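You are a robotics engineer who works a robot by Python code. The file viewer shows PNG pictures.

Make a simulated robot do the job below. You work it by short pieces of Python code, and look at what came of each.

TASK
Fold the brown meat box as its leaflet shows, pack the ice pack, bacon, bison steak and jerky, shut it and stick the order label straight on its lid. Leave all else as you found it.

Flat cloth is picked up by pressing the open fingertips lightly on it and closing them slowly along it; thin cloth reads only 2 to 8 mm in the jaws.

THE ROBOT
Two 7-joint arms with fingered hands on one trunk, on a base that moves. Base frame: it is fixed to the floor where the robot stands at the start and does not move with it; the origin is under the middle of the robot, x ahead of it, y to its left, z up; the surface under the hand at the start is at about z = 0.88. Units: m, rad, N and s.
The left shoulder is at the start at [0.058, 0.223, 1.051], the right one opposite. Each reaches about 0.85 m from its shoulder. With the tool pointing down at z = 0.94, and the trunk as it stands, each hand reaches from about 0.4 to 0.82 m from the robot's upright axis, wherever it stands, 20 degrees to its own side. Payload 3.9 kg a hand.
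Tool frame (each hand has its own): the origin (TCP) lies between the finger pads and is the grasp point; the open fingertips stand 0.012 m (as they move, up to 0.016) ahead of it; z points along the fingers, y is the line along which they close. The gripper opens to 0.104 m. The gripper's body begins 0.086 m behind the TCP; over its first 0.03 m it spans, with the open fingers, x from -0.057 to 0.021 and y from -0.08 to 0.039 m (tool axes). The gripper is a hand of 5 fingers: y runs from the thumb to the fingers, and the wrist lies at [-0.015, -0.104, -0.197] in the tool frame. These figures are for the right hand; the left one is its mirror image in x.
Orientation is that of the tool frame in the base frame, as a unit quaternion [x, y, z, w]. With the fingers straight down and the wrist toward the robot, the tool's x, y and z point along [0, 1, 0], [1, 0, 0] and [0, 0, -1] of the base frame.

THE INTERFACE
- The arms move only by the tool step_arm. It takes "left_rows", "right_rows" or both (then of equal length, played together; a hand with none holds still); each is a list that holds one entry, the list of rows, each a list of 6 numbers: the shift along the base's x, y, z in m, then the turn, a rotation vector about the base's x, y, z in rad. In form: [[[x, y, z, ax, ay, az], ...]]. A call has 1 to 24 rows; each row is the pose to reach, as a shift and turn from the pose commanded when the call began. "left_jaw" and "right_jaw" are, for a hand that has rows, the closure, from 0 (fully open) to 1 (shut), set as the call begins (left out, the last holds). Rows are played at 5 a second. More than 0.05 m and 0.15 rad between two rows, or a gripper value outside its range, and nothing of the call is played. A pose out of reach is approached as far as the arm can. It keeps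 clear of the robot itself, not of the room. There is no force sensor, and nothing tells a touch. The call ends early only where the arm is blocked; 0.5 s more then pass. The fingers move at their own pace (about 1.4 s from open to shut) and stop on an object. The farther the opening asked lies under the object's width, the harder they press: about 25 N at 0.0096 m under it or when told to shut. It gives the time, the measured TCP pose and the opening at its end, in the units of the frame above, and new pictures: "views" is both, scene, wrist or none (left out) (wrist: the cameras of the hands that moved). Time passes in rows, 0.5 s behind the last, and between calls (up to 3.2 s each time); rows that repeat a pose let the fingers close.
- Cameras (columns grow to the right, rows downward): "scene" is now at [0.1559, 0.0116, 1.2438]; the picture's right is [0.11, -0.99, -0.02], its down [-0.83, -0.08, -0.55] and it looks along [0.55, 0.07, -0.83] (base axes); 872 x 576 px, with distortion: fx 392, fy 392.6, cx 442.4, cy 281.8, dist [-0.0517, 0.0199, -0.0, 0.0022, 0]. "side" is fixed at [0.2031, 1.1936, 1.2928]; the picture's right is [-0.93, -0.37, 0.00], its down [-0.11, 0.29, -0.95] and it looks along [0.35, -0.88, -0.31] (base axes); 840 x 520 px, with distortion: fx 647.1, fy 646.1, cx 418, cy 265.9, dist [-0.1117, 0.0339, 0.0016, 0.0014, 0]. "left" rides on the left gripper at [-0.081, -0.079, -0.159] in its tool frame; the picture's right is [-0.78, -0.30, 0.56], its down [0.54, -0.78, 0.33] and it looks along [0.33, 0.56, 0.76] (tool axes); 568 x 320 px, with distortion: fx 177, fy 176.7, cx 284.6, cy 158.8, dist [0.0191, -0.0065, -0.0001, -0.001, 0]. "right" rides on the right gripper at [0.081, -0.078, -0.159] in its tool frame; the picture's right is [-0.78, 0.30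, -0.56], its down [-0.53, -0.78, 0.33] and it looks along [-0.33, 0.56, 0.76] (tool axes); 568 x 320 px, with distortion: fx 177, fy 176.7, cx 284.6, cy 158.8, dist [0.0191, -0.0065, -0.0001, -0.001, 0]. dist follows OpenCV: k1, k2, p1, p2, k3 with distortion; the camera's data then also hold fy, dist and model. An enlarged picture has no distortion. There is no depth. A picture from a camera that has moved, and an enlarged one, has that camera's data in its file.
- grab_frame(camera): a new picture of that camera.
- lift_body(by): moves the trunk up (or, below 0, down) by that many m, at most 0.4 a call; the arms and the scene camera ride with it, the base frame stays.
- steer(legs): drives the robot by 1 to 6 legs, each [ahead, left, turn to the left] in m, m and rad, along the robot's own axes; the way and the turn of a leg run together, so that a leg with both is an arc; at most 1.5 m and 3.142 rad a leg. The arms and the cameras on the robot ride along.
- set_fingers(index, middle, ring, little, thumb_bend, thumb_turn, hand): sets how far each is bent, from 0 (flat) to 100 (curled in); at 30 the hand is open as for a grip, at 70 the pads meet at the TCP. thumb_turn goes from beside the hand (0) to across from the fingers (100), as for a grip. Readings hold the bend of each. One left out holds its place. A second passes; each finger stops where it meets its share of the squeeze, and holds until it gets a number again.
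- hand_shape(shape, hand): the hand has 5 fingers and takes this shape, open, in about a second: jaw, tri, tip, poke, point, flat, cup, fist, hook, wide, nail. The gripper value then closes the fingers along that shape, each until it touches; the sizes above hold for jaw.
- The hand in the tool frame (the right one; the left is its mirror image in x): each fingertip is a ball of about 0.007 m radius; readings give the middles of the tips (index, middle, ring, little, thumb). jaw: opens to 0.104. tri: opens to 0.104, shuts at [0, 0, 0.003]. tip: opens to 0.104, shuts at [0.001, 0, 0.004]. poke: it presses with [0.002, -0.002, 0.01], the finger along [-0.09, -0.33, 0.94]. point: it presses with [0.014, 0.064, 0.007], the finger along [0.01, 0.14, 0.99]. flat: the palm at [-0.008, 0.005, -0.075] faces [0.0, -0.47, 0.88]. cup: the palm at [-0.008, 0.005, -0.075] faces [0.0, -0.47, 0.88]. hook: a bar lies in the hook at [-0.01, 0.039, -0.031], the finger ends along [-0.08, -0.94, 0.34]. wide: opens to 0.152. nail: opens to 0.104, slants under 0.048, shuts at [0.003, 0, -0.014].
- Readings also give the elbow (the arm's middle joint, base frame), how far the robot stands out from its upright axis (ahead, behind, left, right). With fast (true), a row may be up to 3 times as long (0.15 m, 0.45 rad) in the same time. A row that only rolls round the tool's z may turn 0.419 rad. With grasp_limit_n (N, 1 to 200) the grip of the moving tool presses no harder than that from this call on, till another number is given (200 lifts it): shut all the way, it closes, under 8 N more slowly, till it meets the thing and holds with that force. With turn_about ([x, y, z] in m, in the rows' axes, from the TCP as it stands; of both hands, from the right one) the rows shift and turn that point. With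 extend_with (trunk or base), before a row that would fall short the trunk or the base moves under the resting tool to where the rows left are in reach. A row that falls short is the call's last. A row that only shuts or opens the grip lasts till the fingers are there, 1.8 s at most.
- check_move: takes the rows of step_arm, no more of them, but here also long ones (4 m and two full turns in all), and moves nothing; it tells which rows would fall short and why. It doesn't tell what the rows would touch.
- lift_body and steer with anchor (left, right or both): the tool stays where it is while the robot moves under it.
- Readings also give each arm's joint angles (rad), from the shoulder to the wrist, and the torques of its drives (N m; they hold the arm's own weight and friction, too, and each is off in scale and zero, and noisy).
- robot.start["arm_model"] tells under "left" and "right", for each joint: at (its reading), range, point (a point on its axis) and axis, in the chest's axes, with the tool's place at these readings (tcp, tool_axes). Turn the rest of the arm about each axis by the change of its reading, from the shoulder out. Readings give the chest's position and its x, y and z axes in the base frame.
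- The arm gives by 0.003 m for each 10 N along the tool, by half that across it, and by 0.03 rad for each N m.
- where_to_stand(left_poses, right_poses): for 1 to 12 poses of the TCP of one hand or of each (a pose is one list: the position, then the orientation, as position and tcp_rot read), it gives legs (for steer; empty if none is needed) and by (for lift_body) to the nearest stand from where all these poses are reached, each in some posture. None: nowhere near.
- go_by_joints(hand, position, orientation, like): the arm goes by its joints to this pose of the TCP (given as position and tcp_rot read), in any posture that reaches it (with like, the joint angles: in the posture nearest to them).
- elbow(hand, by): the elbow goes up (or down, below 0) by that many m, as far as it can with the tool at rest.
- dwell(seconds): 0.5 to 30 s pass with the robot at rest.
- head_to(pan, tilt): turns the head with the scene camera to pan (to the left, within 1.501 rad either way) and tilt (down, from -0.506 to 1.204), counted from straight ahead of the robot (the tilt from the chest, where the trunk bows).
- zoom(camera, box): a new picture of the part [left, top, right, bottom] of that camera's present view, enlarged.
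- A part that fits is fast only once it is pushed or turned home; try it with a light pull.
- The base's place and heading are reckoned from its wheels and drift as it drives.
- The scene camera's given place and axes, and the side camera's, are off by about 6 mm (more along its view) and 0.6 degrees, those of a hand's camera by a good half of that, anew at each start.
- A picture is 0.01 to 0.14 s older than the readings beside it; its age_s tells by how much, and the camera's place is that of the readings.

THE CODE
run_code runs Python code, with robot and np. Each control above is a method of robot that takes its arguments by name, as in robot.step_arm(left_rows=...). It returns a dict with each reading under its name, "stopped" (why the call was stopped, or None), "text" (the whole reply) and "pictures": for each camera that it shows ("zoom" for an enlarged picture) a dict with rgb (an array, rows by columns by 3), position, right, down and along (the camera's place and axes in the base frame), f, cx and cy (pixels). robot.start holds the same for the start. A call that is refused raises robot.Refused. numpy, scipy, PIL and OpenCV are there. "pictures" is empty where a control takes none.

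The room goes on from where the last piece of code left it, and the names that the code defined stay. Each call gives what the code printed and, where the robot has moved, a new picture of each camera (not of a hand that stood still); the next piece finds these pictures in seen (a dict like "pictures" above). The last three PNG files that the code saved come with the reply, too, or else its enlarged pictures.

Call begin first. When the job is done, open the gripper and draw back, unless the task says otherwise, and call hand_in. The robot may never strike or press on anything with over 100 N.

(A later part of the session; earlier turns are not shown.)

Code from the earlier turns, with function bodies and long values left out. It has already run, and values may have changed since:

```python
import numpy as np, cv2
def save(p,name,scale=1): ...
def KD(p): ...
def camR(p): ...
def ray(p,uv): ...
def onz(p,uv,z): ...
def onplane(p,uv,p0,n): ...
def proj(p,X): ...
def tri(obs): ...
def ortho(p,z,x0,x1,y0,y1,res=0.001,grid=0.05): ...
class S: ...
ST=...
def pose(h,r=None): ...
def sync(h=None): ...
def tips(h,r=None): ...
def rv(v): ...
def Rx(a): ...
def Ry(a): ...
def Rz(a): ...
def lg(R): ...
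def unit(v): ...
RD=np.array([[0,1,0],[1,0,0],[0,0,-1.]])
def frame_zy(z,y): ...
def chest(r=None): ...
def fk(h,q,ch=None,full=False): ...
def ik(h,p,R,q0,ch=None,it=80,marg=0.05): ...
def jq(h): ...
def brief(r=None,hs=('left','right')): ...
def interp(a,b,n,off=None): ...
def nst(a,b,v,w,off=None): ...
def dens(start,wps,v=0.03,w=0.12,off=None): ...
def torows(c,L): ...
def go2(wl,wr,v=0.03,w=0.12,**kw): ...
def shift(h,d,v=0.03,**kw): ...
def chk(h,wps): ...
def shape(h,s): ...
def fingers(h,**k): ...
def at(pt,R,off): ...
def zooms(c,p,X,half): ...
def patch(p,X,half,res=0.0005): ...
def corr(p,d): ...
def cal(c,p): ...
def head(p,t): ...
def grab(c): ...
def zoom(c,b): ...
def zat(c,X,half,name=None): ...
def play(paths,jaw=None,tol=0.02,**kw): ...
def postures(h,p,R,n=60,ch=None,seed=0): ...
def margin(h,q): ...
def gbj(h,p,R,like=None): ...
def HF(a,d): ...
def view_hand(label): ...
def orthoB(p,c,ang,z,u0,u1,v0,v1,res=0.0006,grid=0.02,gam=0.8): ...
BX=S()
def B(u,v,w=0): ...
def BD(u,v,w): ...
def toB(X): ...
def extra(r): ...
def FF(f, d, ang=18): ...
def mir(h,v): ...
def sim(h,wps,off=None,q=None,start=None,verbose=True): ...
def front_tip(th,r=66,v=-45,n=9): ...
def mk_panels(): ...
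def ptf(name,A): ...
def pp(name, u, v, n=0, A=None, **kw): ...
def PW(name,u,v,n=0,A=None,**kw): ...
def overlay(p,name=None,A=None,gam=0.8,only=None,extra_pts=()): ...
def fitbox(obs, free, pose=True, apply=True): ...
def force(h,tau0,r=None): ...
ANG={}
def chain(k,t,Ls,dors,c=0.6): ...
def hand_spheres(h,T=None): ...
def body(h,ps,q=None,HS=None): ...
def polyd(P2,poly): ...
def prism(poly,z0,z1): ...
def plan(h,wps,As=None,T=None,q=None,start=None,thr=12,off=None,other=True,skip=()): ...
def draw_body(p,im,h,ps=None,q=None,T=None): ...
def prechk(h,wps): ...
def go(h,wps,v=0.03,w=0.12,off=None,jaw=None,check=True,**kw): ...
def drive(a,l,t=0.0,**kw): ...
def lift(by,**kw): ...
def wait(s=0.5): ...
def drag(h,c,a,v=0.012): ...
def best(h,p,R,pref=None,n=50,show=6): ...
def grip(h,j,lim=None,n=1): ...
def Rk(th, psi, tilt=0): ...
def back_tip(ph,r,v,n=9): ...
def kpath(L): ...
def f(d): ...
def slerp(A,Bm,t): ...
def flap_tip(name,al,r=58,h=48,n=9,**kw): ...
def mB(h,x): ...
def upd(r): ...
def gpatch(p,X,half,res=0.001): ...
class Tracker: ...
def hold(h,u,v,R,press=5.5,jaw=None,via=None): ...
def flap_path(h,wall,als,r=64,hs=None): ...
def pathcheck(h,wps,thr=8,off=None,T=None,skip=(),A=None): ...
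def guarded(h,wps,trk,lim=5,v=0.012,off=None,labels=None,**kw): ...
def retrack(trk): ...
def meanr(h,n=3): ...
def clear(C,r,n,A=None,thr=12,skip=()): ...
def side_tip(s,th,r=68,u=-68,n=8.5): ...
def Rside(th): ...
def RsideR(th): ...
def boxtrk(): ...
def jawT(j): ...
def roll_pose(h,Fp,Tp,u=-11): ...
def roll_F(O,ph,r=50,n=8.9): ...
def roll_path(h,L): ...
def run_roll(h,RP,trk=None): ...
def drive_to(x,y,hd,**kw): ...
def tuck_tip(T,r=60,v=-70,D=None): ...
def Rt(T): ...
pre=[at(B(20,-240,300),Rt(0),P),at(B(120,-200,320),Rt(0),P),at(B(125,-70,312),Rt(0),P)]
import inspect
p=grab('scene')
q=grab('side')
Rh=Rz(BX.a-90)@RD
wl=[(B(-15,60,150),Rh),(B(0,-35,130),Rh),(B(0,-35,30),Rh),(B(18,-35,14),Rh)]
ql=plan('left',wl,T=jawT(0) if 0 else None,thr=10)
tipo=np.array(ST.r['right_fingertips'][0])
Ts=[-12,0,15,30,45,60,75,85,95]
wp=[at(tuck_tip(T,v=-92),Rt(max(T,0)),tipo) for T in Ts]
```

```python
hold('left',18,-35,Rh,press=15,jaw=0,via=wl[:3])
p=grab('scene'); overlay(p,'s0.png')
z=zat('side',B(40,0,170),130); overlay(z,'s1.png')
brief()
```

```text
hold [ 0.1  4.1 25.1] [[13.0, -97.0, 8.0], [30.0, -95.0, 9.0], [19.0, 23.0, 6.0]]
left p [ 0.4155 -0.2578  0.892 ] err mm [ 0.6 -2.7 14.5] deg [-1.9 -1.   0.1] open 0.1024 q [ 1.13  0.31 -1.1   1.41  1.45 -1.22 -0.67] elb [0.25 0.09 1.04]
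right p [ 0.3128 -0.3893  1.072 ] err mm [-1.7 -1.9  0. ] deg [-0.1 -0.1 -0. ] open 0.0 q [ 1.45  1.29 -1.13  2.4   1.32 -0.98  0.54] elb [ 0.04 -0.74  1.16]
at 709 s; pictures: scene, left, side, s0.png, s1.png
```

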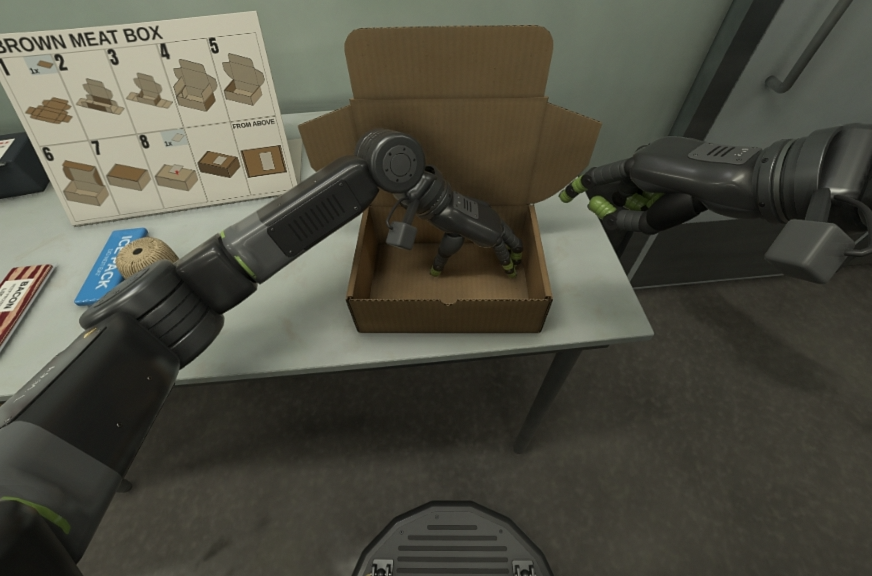

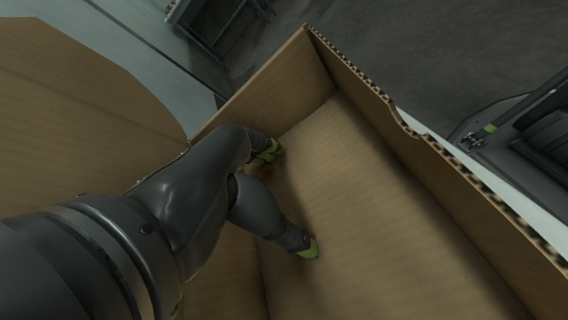

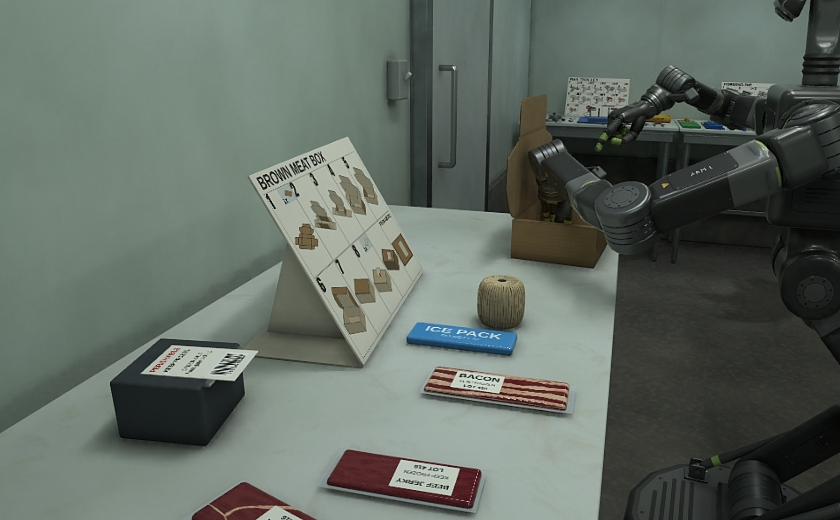

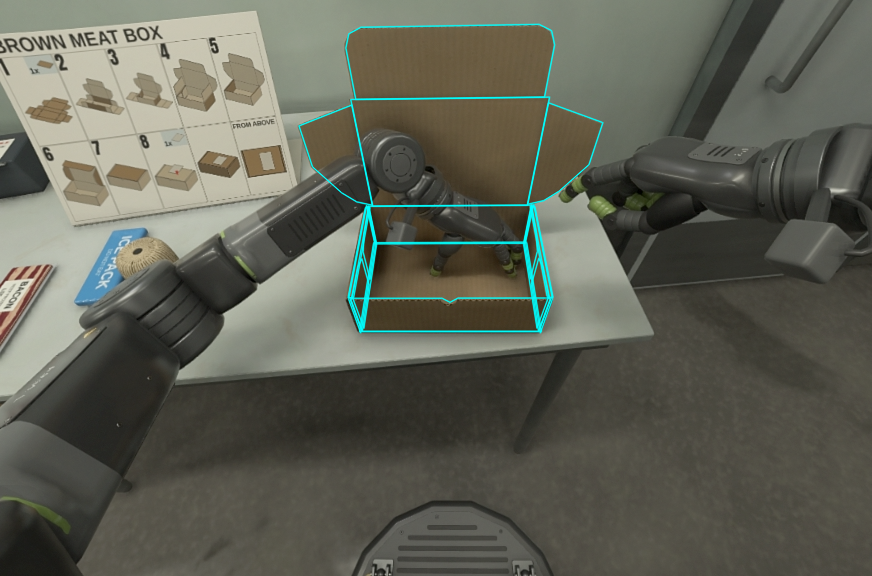

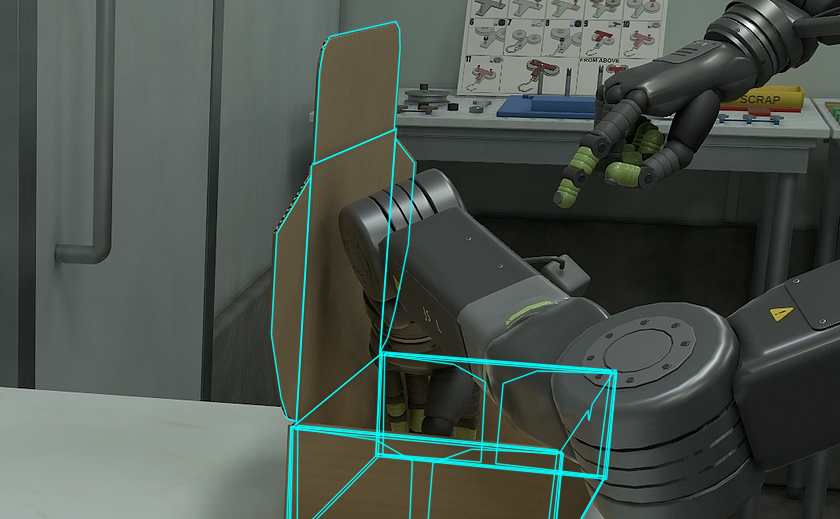

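```python
pre2=[pre[0],pre[1],at(B(125,-92,312),Rt(0),tipo)]
go('right',pre2,off=tipo,v=0.035)
trk=boxtrk()
print(trk())
guarded('right',wp[:4],trk,off=tipo,labels=Ts[:4])
z=zat('side',B(40,0,220),130); overlay(z,'s1.png',A={**ANG,'T':30})
```

```text
[(0, 0), (0, 0), (0, 0), (0, 0)]
-12 [(0, 0), (0, 0), (0, 0), (0, 0)] err [ 0.1 -1.7 -0. ]
0 [(0, 0), (0, 0), (0, 0), (0, 0)] err [-0.7 -2.5 -1.4]
15 [(0, 0), (0, 0), (0, 0), (-12, 0)] err [-0.8 -1.9  0.9]
30 [(0, 0), (0, 0), (0, 0), (-20, 0)] err [-0.2 -1.   0.7]
at 722 s; pictures: scene, right, left, side, s1.png
```

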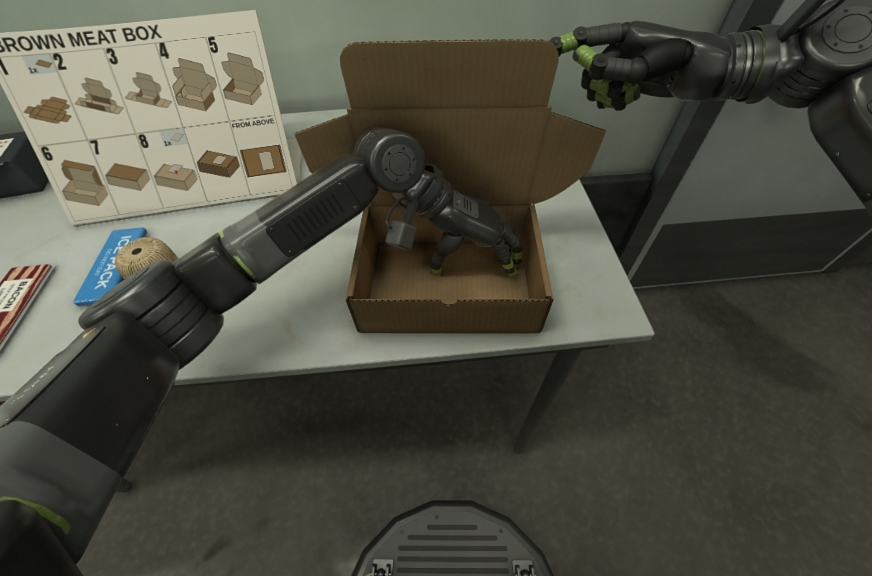

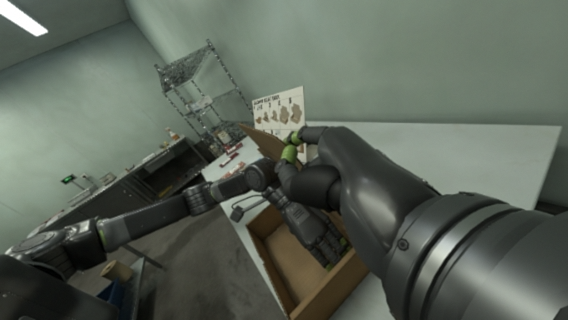

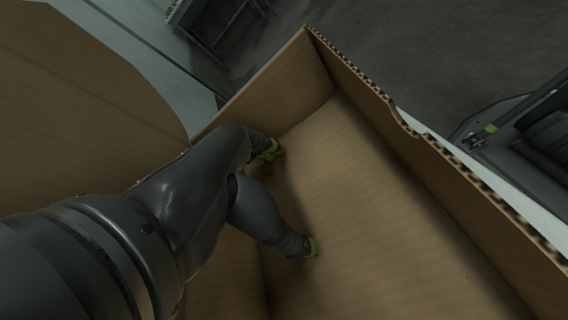

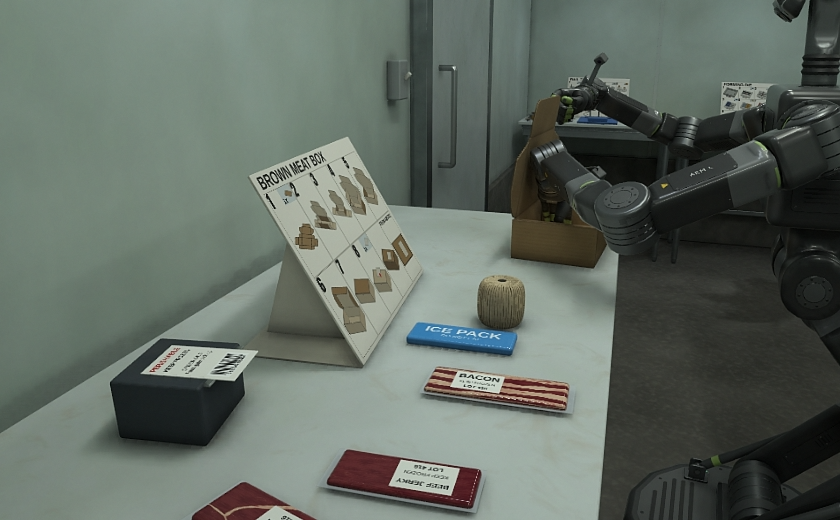

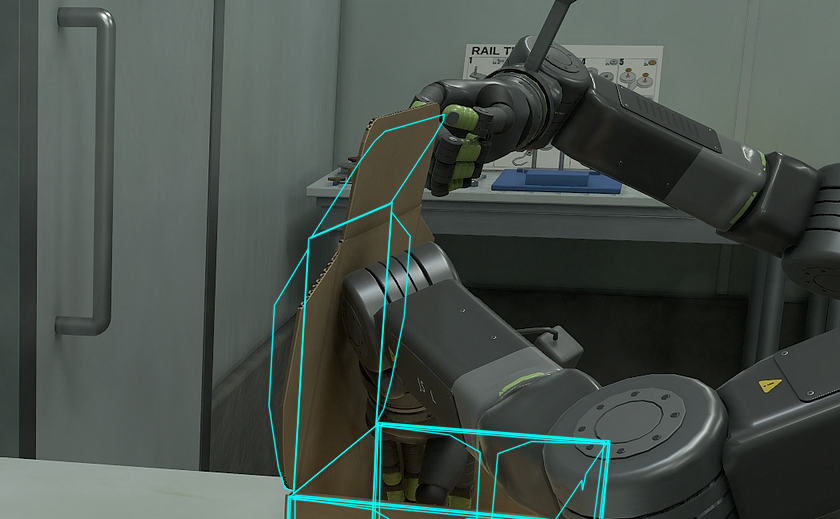

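```python
p=grab('scene')
sv=ANG['D']
fitbox([(p,'D',339,118,(346,108)),(p,'D',339,-118,(552,107)),(p,'Dr',306,-191,(605,129)),(p,'Dl',306,191,(296,132)),(z,'T',417,92,(374,118)),(z,'D',339,118,(340,240)),(z,'Dl',306,191,(300,307))],['D','T'],pose=False,apply=True)
overlay(z,'s1.png'); overlay(p,'s0.png')
```

```text
fit {'D': np.float64(8.7), 'T': np.float64(1.8)} [ 0.3984 -0.2194  0.8825] -2.4 res [1.7 1.  1.3 1.6 1.2 1.4 1.1]
at 724 s; pictures: s1.png, s0.png
```

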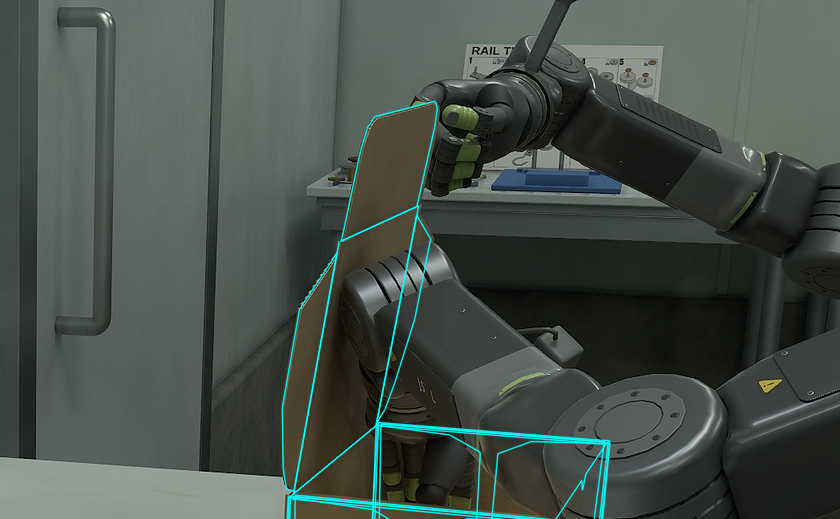

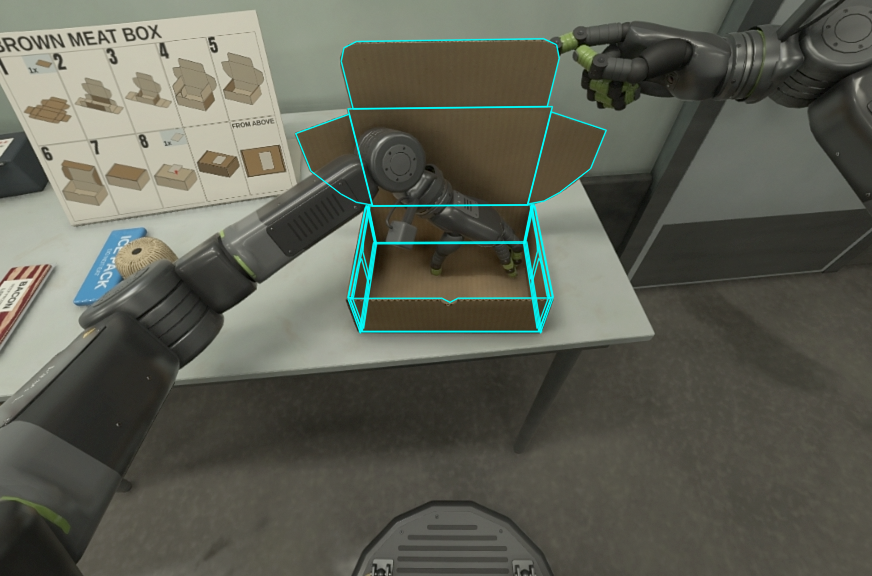

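```python
print([np.round(toB(x)) for x in trk.pts])
trk.pts=trk.pts[:3]; trk.T=trk.T[:3]
ANG['D']=9.5
Ts=[12,24,35]
wp=[at(tuck_tip(T,v=-92),Rt(T+8),tipo) for T in Ts]
guarded('right',wp,trk,off=tipo,labels=Ts)
ANG['T']=35
z=zat('side',B(40,0,220),130); overlay(z,'s1.png')
```

```text
[array([-86.,  -0.,  77.]), array([-88., 129.,   0.]), array([-87., 126.,  82.]), array([ 84., 118., 251.])]
12 [(0, 0), (0, 0), (0, 0)] err [ 2.3 -2.6  1.2]
24 [(2, 1), (4, 1), (4, 1)] err [ 0.9 -2.1  3. ]
35 [(3, 2), (6, 1), (6, 1)] err [ 0.7 -2.7  2.8]
MOVED
at 731 s; pictures: scene, right, side, s1.png
```

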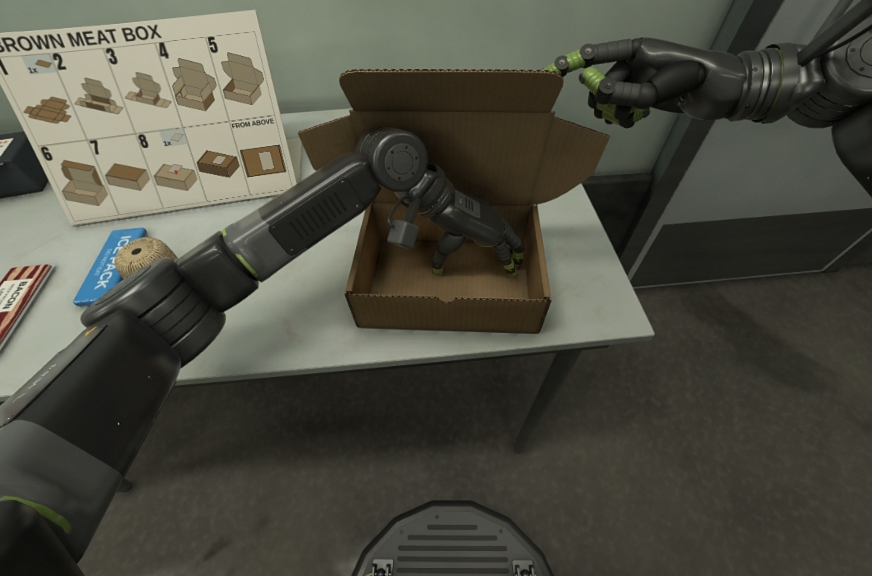

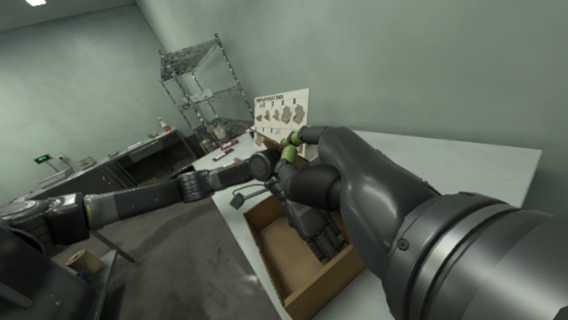

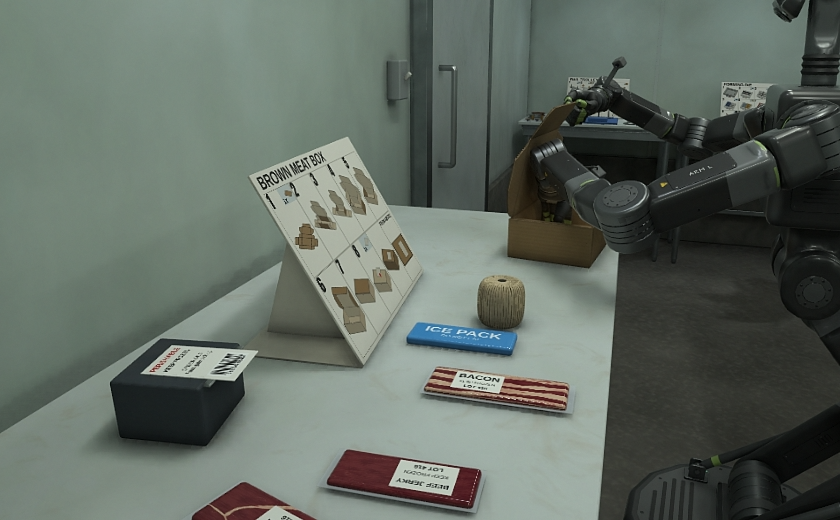

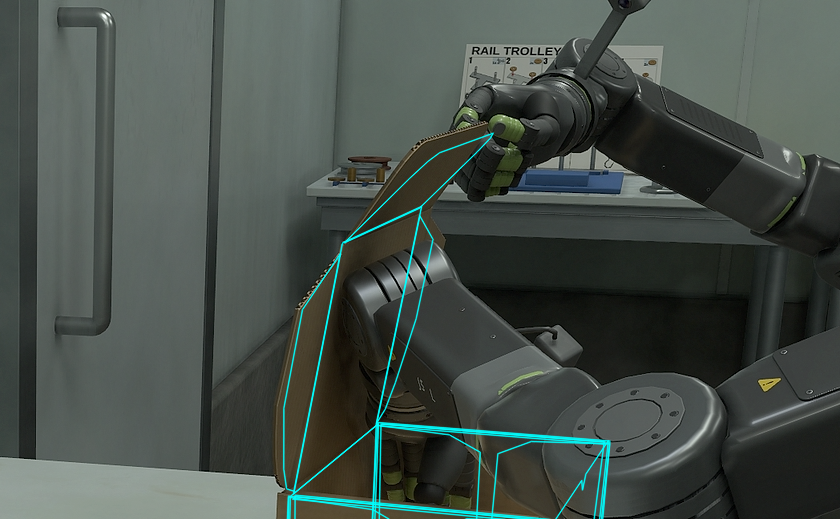

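```python
p=grab('scene')
fitbox([(p,'F',-170,126,(346,293)),(p,'F',-170,-126,(551,298)),(p,'floor',-86.5,129,(358,327)),(p,'floor',-86.5,-129,(540,333)),(p,'D',339,118,(349,111)),(p,'D',339,-118,(554,112)),(p,'Dr',306,-191,(608,135)),(p,'Dl',306,191,(298,134)),(z,'T',417,92,(420,141)),(z,'D',339,118,(344,241)),(z,'Dl',306,191,(298,310)),(z,'T',417,-92,(484,122))],['D','T'])
overlay(z,'s1.png'); overlay(p,'s0.png')
print(np.round(toB(tips('right')),0))
Ts=[40,50,60,70]
wp=[at(tuck_tip(T,v=-92),Rt(T+8),tipo) for T in Ts]
print([np.round(toB(tuck_tip(T,v=-92))) for T in Ts])
plan('right',wp,As=[{'T':T} for T in Ts],thr=8)
```

```text
fit {'D': np.float64(11.7), 'T': np.float64(21.0)} [ 0.4014 -0.2201  0.8825] -4.08 res [2.7 2.3 0.3 1.9 0.3 0.7 1.2 1.2 2.5 1.8 0.2 1.7]
[[  30.  -94.  302.]
 [  10. -186.  288.]
 [  17. -194.  276.]
 [  24. -200.  267.]
 [  14. -133.  308.]]
[array([ 16., -92., 293.]), array([  8., -92., 285.]), array([  3., -92., 276.]), array([ -1., -92., 267.])]
0 [ 1.1  1.  -0.7  1.8  2.3 -1.   0.1] m0.56  T:idxT 2,idx3 5 
1 [ 1.   1.  -0.7  1.8  2.3 -0.9  0.1] m0.59  T:idxT 2,idx3 5 
2 [ 1.   1.  -0.7  1.8  2.2 -0.9  0. ] m0.62  T:idxT 2,idx3 6 
3 [ 1.   1.  -0.7  1.9  2.2 -0.9 -0. ] m0.63  T:idxT 2,idx3 6
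at 733 s; pictures: s1.png, s0.png
```

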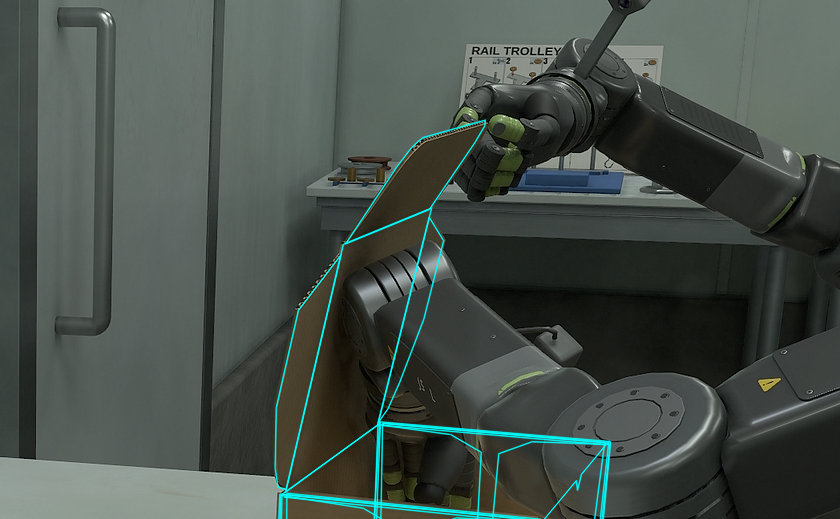

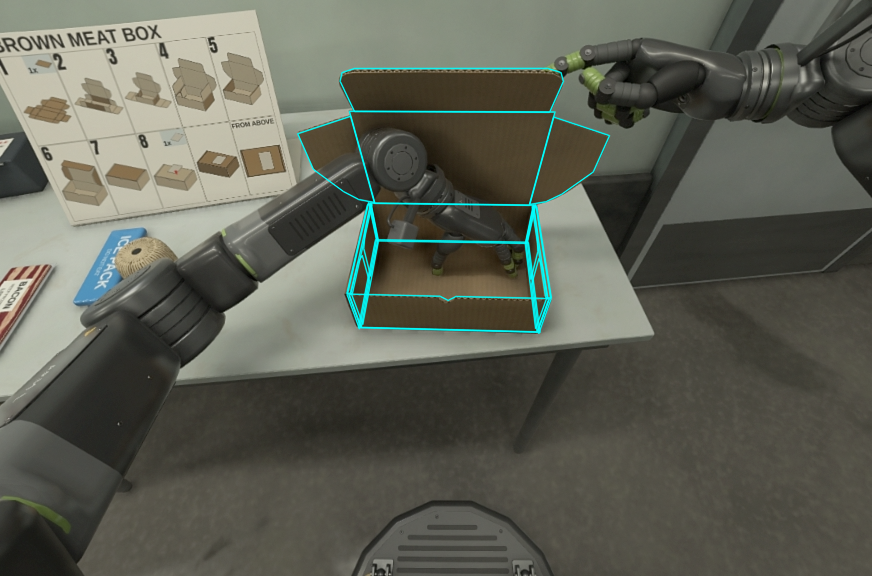

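```python
ANG['D']=10.5
def Rt2(T,e=0.6,roll=0):
    a=np.radians(ANG['D']+T); n=np.array([np.cos(a),0,np.sin(a)]); t=np.array([-np.sin(a),0,np.cos(a)])
    f=-e*n+np.array([0,0.8,0])-0.25*t*np.interp(T,[0,80],[1,-1])
    d=n*np.cos(np.radians(roll))+t*np.sin(np.radians(roll))
    return FF(BD(*f),BD(*d))
Ts=[-12,0,20,40,60,80]
for e,roll in [(0.7,0),(0.7,30),(0.5,50),(0.45,70)]:
    print(e,roll)
    wp=[at(tuck_tip(T,v=40),Rt2(max(T,0),e,roll),tipo) for T in Ts]
    plan('right',wp,As=[{'T':max(T,0)} for T in Ts],thr=8)
```

```text
0.7 0
0 [ 1.5  0.3 -1.   0.9  2.3 -1.5  0.3] m0.47   
1 [ 1.5  0.4 -1.   1.   2.3 -1.5  0.4] m0.51  T:mid3 -1,mid2 0,idxT 2 
2 [ 1.4  0.4 -0.9  1.2  2.3 -1.4  0.1] m0.53  T:mid3 0,mid2 1,idxT 2 
3 [ 1.3  0.4 -0.9  1.2  2.2 -1.4 -0.3] m0.59  T:mid3 1,idxT 2,mid2 2 
4 [ 1.3  0.4 -0.8  1.2  2.2 -1.4 -0.7] m0.60  D:ring3 7  T:mid3 1,idxT 2,mid2 2 OTHER idxT-wrist 29
5 [ 1.3  0.4 -0.8  1.2  2.1 -1.5 -1. ] m0.54  D:ring3 3,ring2 4,mid3 6  T:mid3 -1,mid2 1,idxT 2 OTHER idxT-wrist 15
0.7 30
0 [ 1.5  0.1 -0.9  0.4  2.3 -1.8 -0.5] m0.25   
1 [ 1.5  0.2 -0.9  0.6  2.4 -1.7 -0.5] m0.33  T:idxT 1,th3 3,th2 5 
2 [ 1.4  0.2 -0.8  0.7  2.3 -1.7 -0.8] m0.33  T:idxT 1,th3 4,th2 6 
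3 [ 1.4  0.2 -0.8  0.8  2.3 -1.7 -1.1] m0.33  T:idxT 1,th3 4,th2 6 
4 [ 1.4  0.2 -0.8  0.8  2.2 -1.7 -1.4] m0.30  T:idxT 2,th3 3,th2 5 OTHER idxT-wrist 30
5 [ 1.5  0.2 -0.8  0.8  2.1 -1.7 -1.7] m0.29  T:idxT 2,th3 2,th2 4 OTHER idxT-wrist 15
0.5 50
0 [ 1.4  0.1 -0.8  0.6  2.3 -1.6 -0.9] m0.36   
1 [ 1.4  0.2 -0.8  0.7  2.3 -1.6 -0.8] m0.42  T:th3 -1,th2 0,idxT 1 
2 [ 1.4  0.2 -0.7  0.8  2.3 -1.6 -1.1] m0.41  T:th3 -1,th2 1,idxT 1 
3 [ 1.4  0.2 -0.7  0.8  2.3 -1.7 -1.4] m0.34  T:th3 -1,th2 0,idxT 1 
4 [ 1.4  0.1 -0.7  0.7  2.2 -1.7 -1.7] m0.26  D:th2 8  T:th3 -3,th2 -1,idxT 1 OTHER idxT-wrist 30
5 [ 1.4  0.1 -0.7  0.7  2.1 -1.8 -2. ] m0.21  D:th2 1,th1 6  T:th3 -5,th2 -4,idxT 1 OTHER idxT-wrist 15
0.45 70
0 [ 1.6 -0.1 -0.7  0.1  2.3 -1.9 -1.4] m0.05 E0.009  
1 [ 1.6 -0.  -0.7  0.1  2.3 -1.9 -1.4] m0.05 E0.003 T:idxT 1,idx3 5,th3 5 
2 [ 1.6 -0.  -0.7  0.1  2.3 -1.9 -1.7] m0.05 E0.009 T:idxT 1,th3 5,idx3 6 
3 [ 1.6 -0.1 -0.8  0.1  2.3 -1.9 -2. ] m0.05 E0.011 T:idxT 1,th3 3,th2 5 
4 [ 1.7 -0.1 -1.4  0.1  2.8 -2.  -2.3] m0.05 E0.014 T:idxT 1,th3 1,th2 3 OTHER idxT-wrist 30
5 [ 1.7 -0.1 -1.5  0.1  2.8 -2.  -2.6] m0.05 E0.023 D:th2 3  T:th3 -1,th2 0,idxT 1 OTHER idxT-wrist 15
at 733 s; pictures: none, as the robot has not moved
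```

```python
back=[at(tuck_tip(5,v=-92),Rt(15),tipo),at(B(115,-92,325),Rt(0),tipo)]
Ts=[0,15,30]
R0=Rt2(0,0.8,12)
mid=[at(B(125,-60,345),slerp(Rt(0),R0,0.6),tipo),at(B(112,40,325),R0,tipo)]
wp=[at(tuck_tip(T,v=40,r=62),Rt2(T,0.8,12),tipo) for T in Ts]
plan('right',back+mid+wp,As=[{'T':5},{'T':0,'D':2},{'T':0,'D':2},{'T':0,'D':2}]+[{'T':T} for T in Ts],thr=8)
prechk('right',back+mid+wp)
go('right',back,off=tipo,v=0.02)
go('right',mid,off=tipo,v=0.03)
trk=Tracker([B(-86,0,77),B(-88,129,0),B(-87,126,82)])
guarded('right',wp,trk,off=tipo,labels=Ts)
ANG['T']=30
z=zat('side',B(40,0,220),130); overlay(z,'s1.png')
```

```text
0 [ 1.2  0.9 -0.8  1.6  2.4 -1.1  0.4] m0.46  T:idxT 2,idx3 5 
1 [ 1.3  0.7 -0.9  1.2  2.4 -1.2  0.4] m0.44   
2 [ 1.6  0.3 -0.9  0.4  2.4 -1.8  0. ] m0.23   
3 [ 1.6  0.1 -0.9  0.4  2.3 -1.8 -0.1] m0.15 E0.022  
4 [ 1.5  0.2 -0.9  0.8  2.3 -1.7  0. ] m0.19  T:idxT 2,th3 6,idx3 8 
5 [ 1.4  0.3 -0.8  0.9  2.3 -1.6 -0.2] m0.35  T:idxT 2,th3 6,th2 8 
6 [ 1.4  0.3 -0.8  0.9  2.2 -1.6 -0.5] m0.40  T:idxT 2,th3 7 
Traceback (most recent call last):
  File "code101", line 7, in <module>
    prechk('right',back+mid+wp)
    ~~~~~~^^^^^^^^^^^^^^^^^^^^^
RuntimeError: precheck: right hand would fall short: row 4 (row 4: joint 4 at its end (1 is at the shoulder); short by 0.061 m and 0.157 rad; another posture of the arm reaches the last pose; with extend_with the robot looks for a place from which the rows are in reach) | right fingertips at the last pose, as now bent (base frame): [[0.431, -0.183, 1.1
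at 735 s; pictures: scene, side
```

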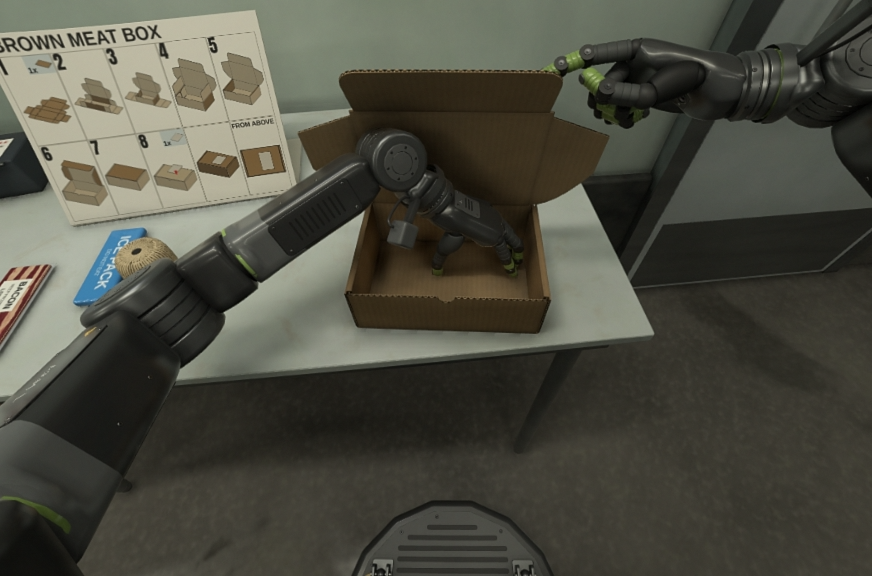

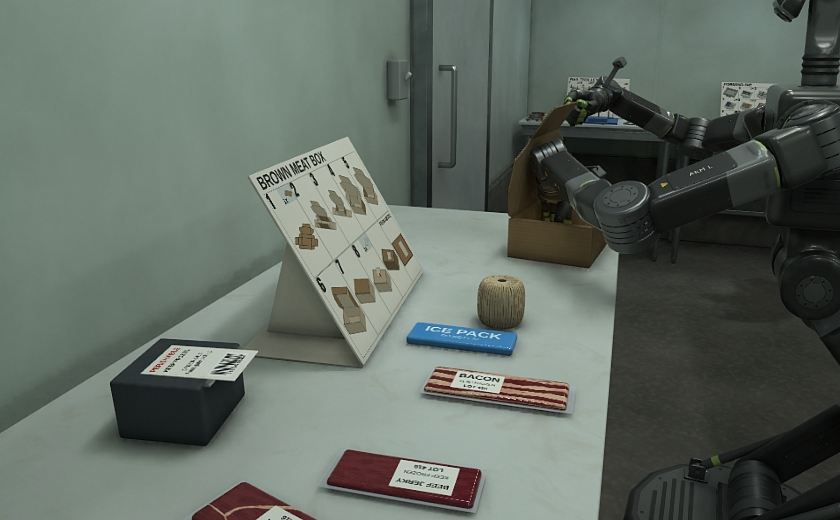

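```python
ANG['D']=9
back=[at(tuck_tip(10,v=-92),Rt(20),tipo),at(tuck_tip(-5,v=-92,r=62),Rt(10),tipo),at(tuck_tip(-5,v=-92,r=62),R0,tipo),at(tuck_tip(-5,v=35,r=62),R0,tipo)]
ANG['D']=10.5
Ts=[15,30]
wp=[at(tuck_tip(T,v=35,r=62),Rt2(T,0.8,12),tipo) for T in Ts]
prechk('right',back+wp)
go('right',back,off=tipo,v=0.02)
trk=Tracker([B(-86,0,77),B(-88,129,0),B(-87,126,82)])
guarded('right',wp,trk,off=tipo,labels=Ts)
ANG['T']=30
z=zat('side',B(40,0,220),130); overlay(z,'s1.png')
```

```text
15 [(0, 0), (0, 0), (0, 0)] err [-0.1 -2.2  0.3]
30 [(0, 0), (0, 0), (0, 0)] err [-0.4 -1.2  1.8]
at 746 s; pictures: scene, right, side, s1.png
```

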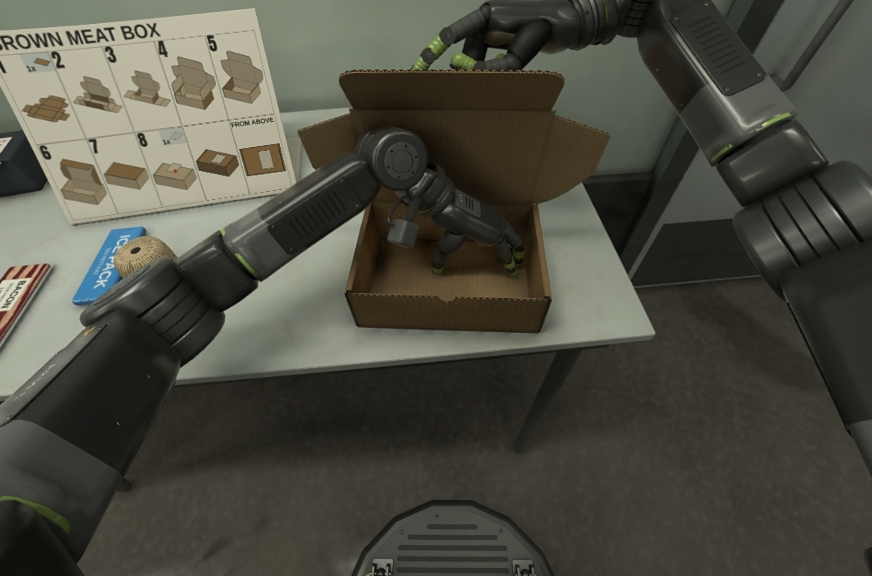

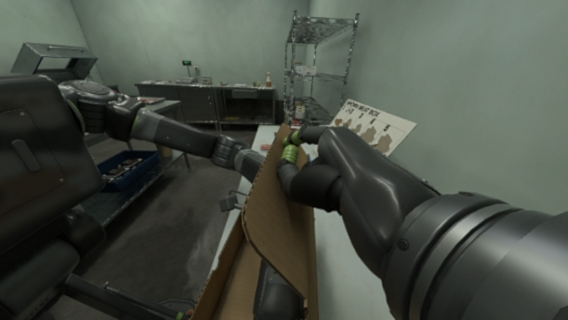

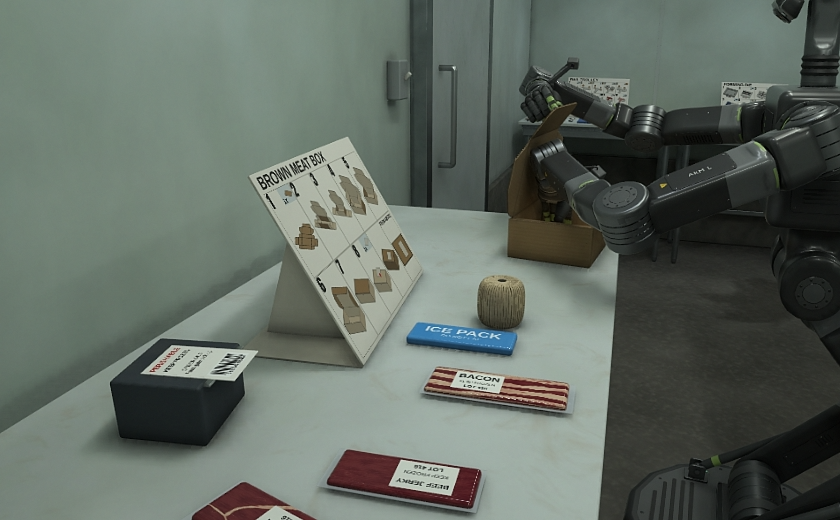

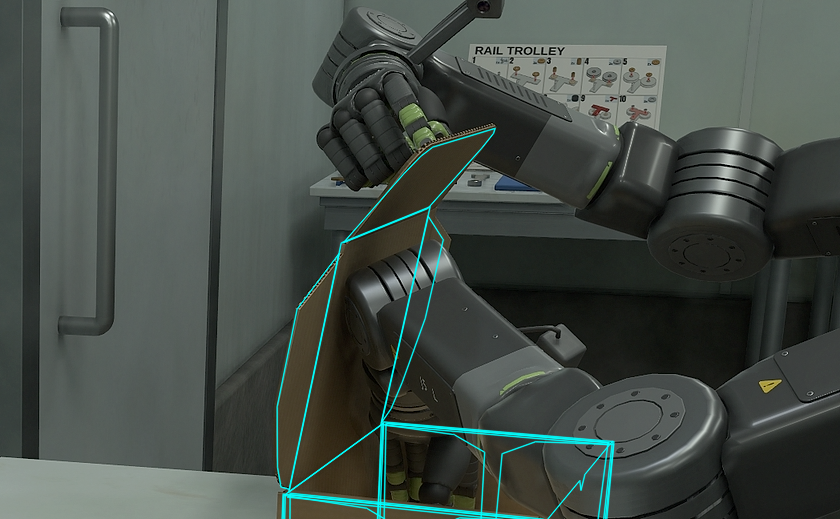

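```python
ANG['D']=11
Ts=[45,58,70,78]
wp=[at(tuck_tip(T,v=35,r=62),Rt2(T,0.8,12),tipo) for T in Ts]
guarded('right',wp,trk,off=tipo,labels=Ts)
ANG['T']=76
z=zat('side',B(40,0,220),130); overlay(z,'s1.png')
```

```text
45 [(0, 0), (0, 0), (0, 0)] err [-1.1 -0.9  4.4]
58 [(0, 0), (0, 0), (0, 0)] err [-1.4 -2.2  3. ]
70 [(0, 0), (0, 0), (0, 0)] err [-2.6 -2.2  4.1]
78 [(0, 0), (0, 0), (0, 0)] err [-1.  -4.1  3.3]
at 755 s; pictures: scene, right, side, s1.png
```

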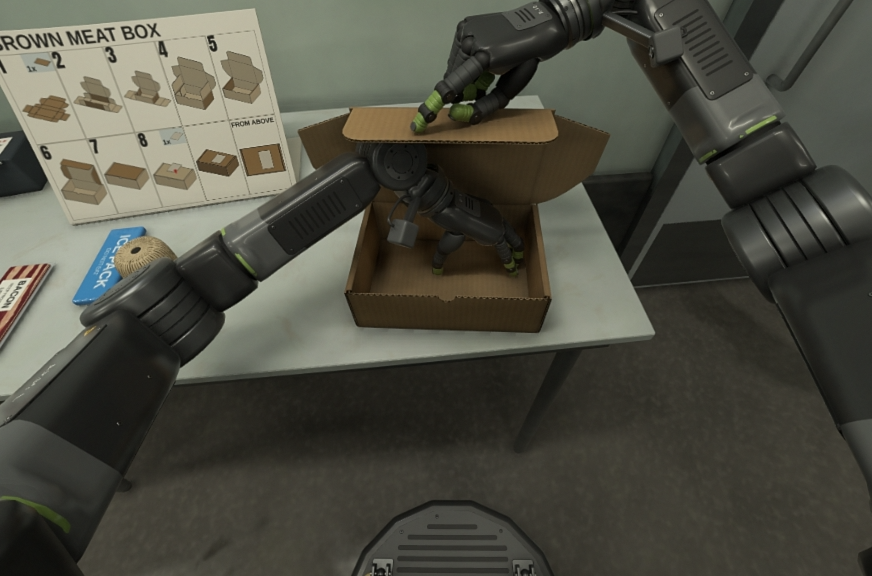

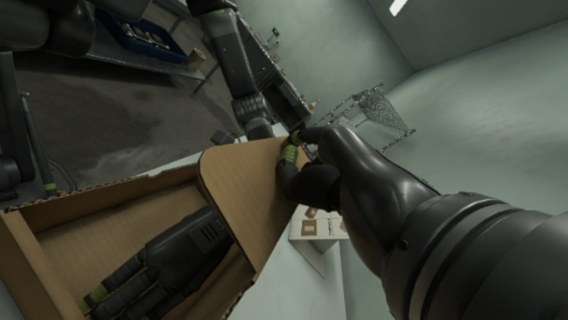

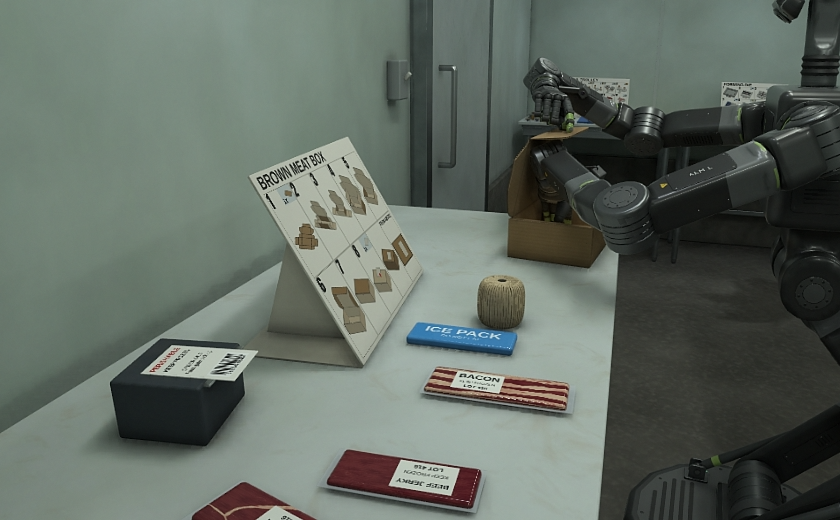

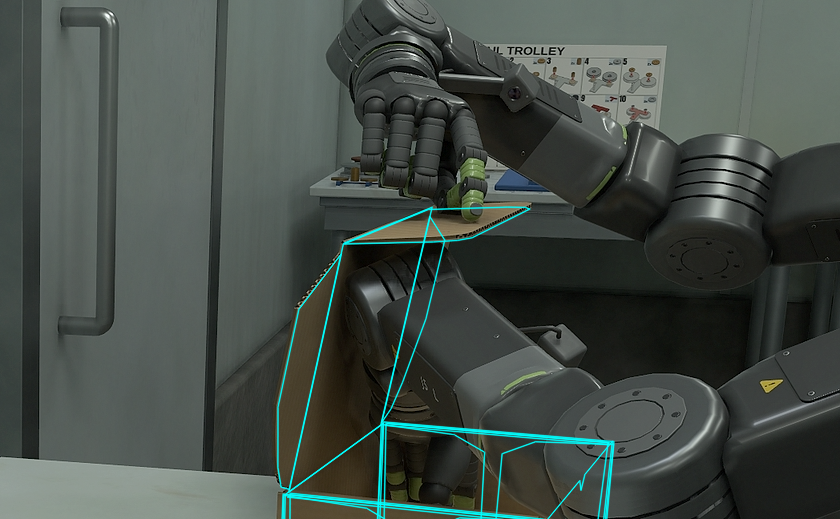

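```python
Ts=[86,95]
wp=[at(tuck_tip(T,v=35,r=62),Rt2(80,0.8,12),tipo) for T in Ts]
guarded('right',wp,trk,off=tipo,labels=Ts)
ANG['T']=90
z=zat('side',B(40,0,220),130); overlay(z,'s1.png')
```

```text
86 [(0, 0), (0, 0), (0, 0)] err [-0.3 -2.   5. ]
95 [(0, 0), (0, 0), (0, 0)] err [-1.5 -3.7  8.6]
at 760 s; pictures: scene, right, side, s1.png
```

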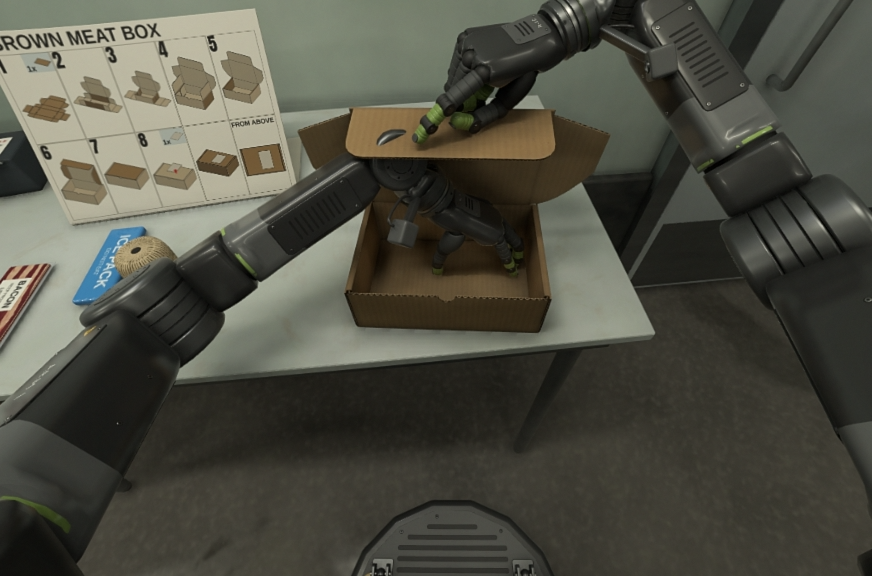

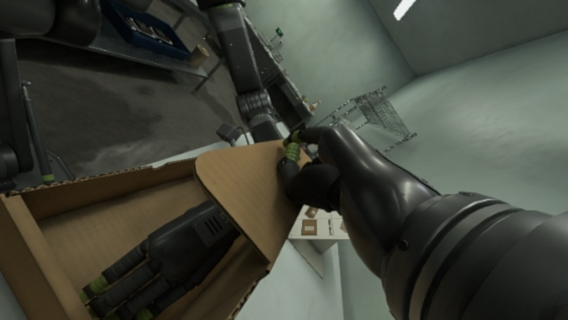

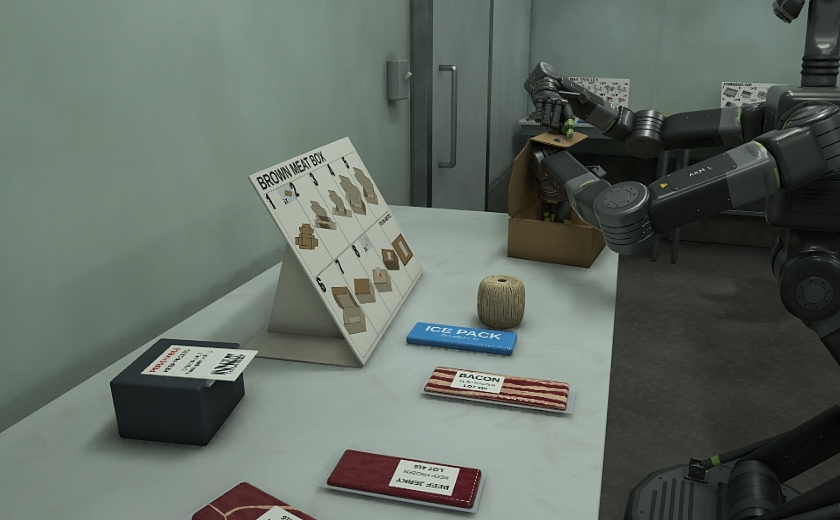

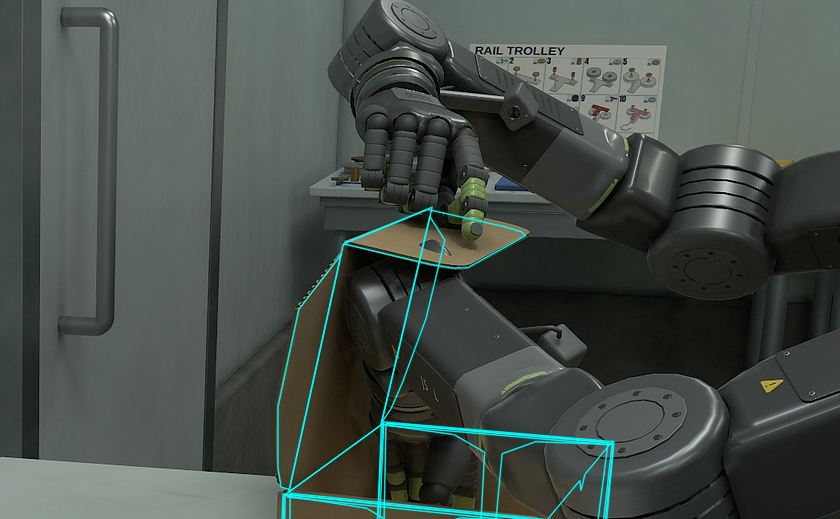

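```python
Ts=[78,60,42]
wp=[at(tuck_tip(T,v=35,r=62),Rt2(T,0.8,12),tipo) for T in Ts]
Rm=Rt2(50,0.8,12)
wp+=[at(B(25,20,335),Rm,tipo),at(B(25,-170,335),Rm,tipo)]
go('right',wp,off=tipo,v=0.025)
p=grab('scene'); z=zat('side',B(40,0,220),130)
ANG['T']=50; ANG['D']=2
overlay(z,'s1.png'); overlay(p,'s0.png')
```

```text
at 768 s; pictures: scene, right, side, s1.png, s0.png
```

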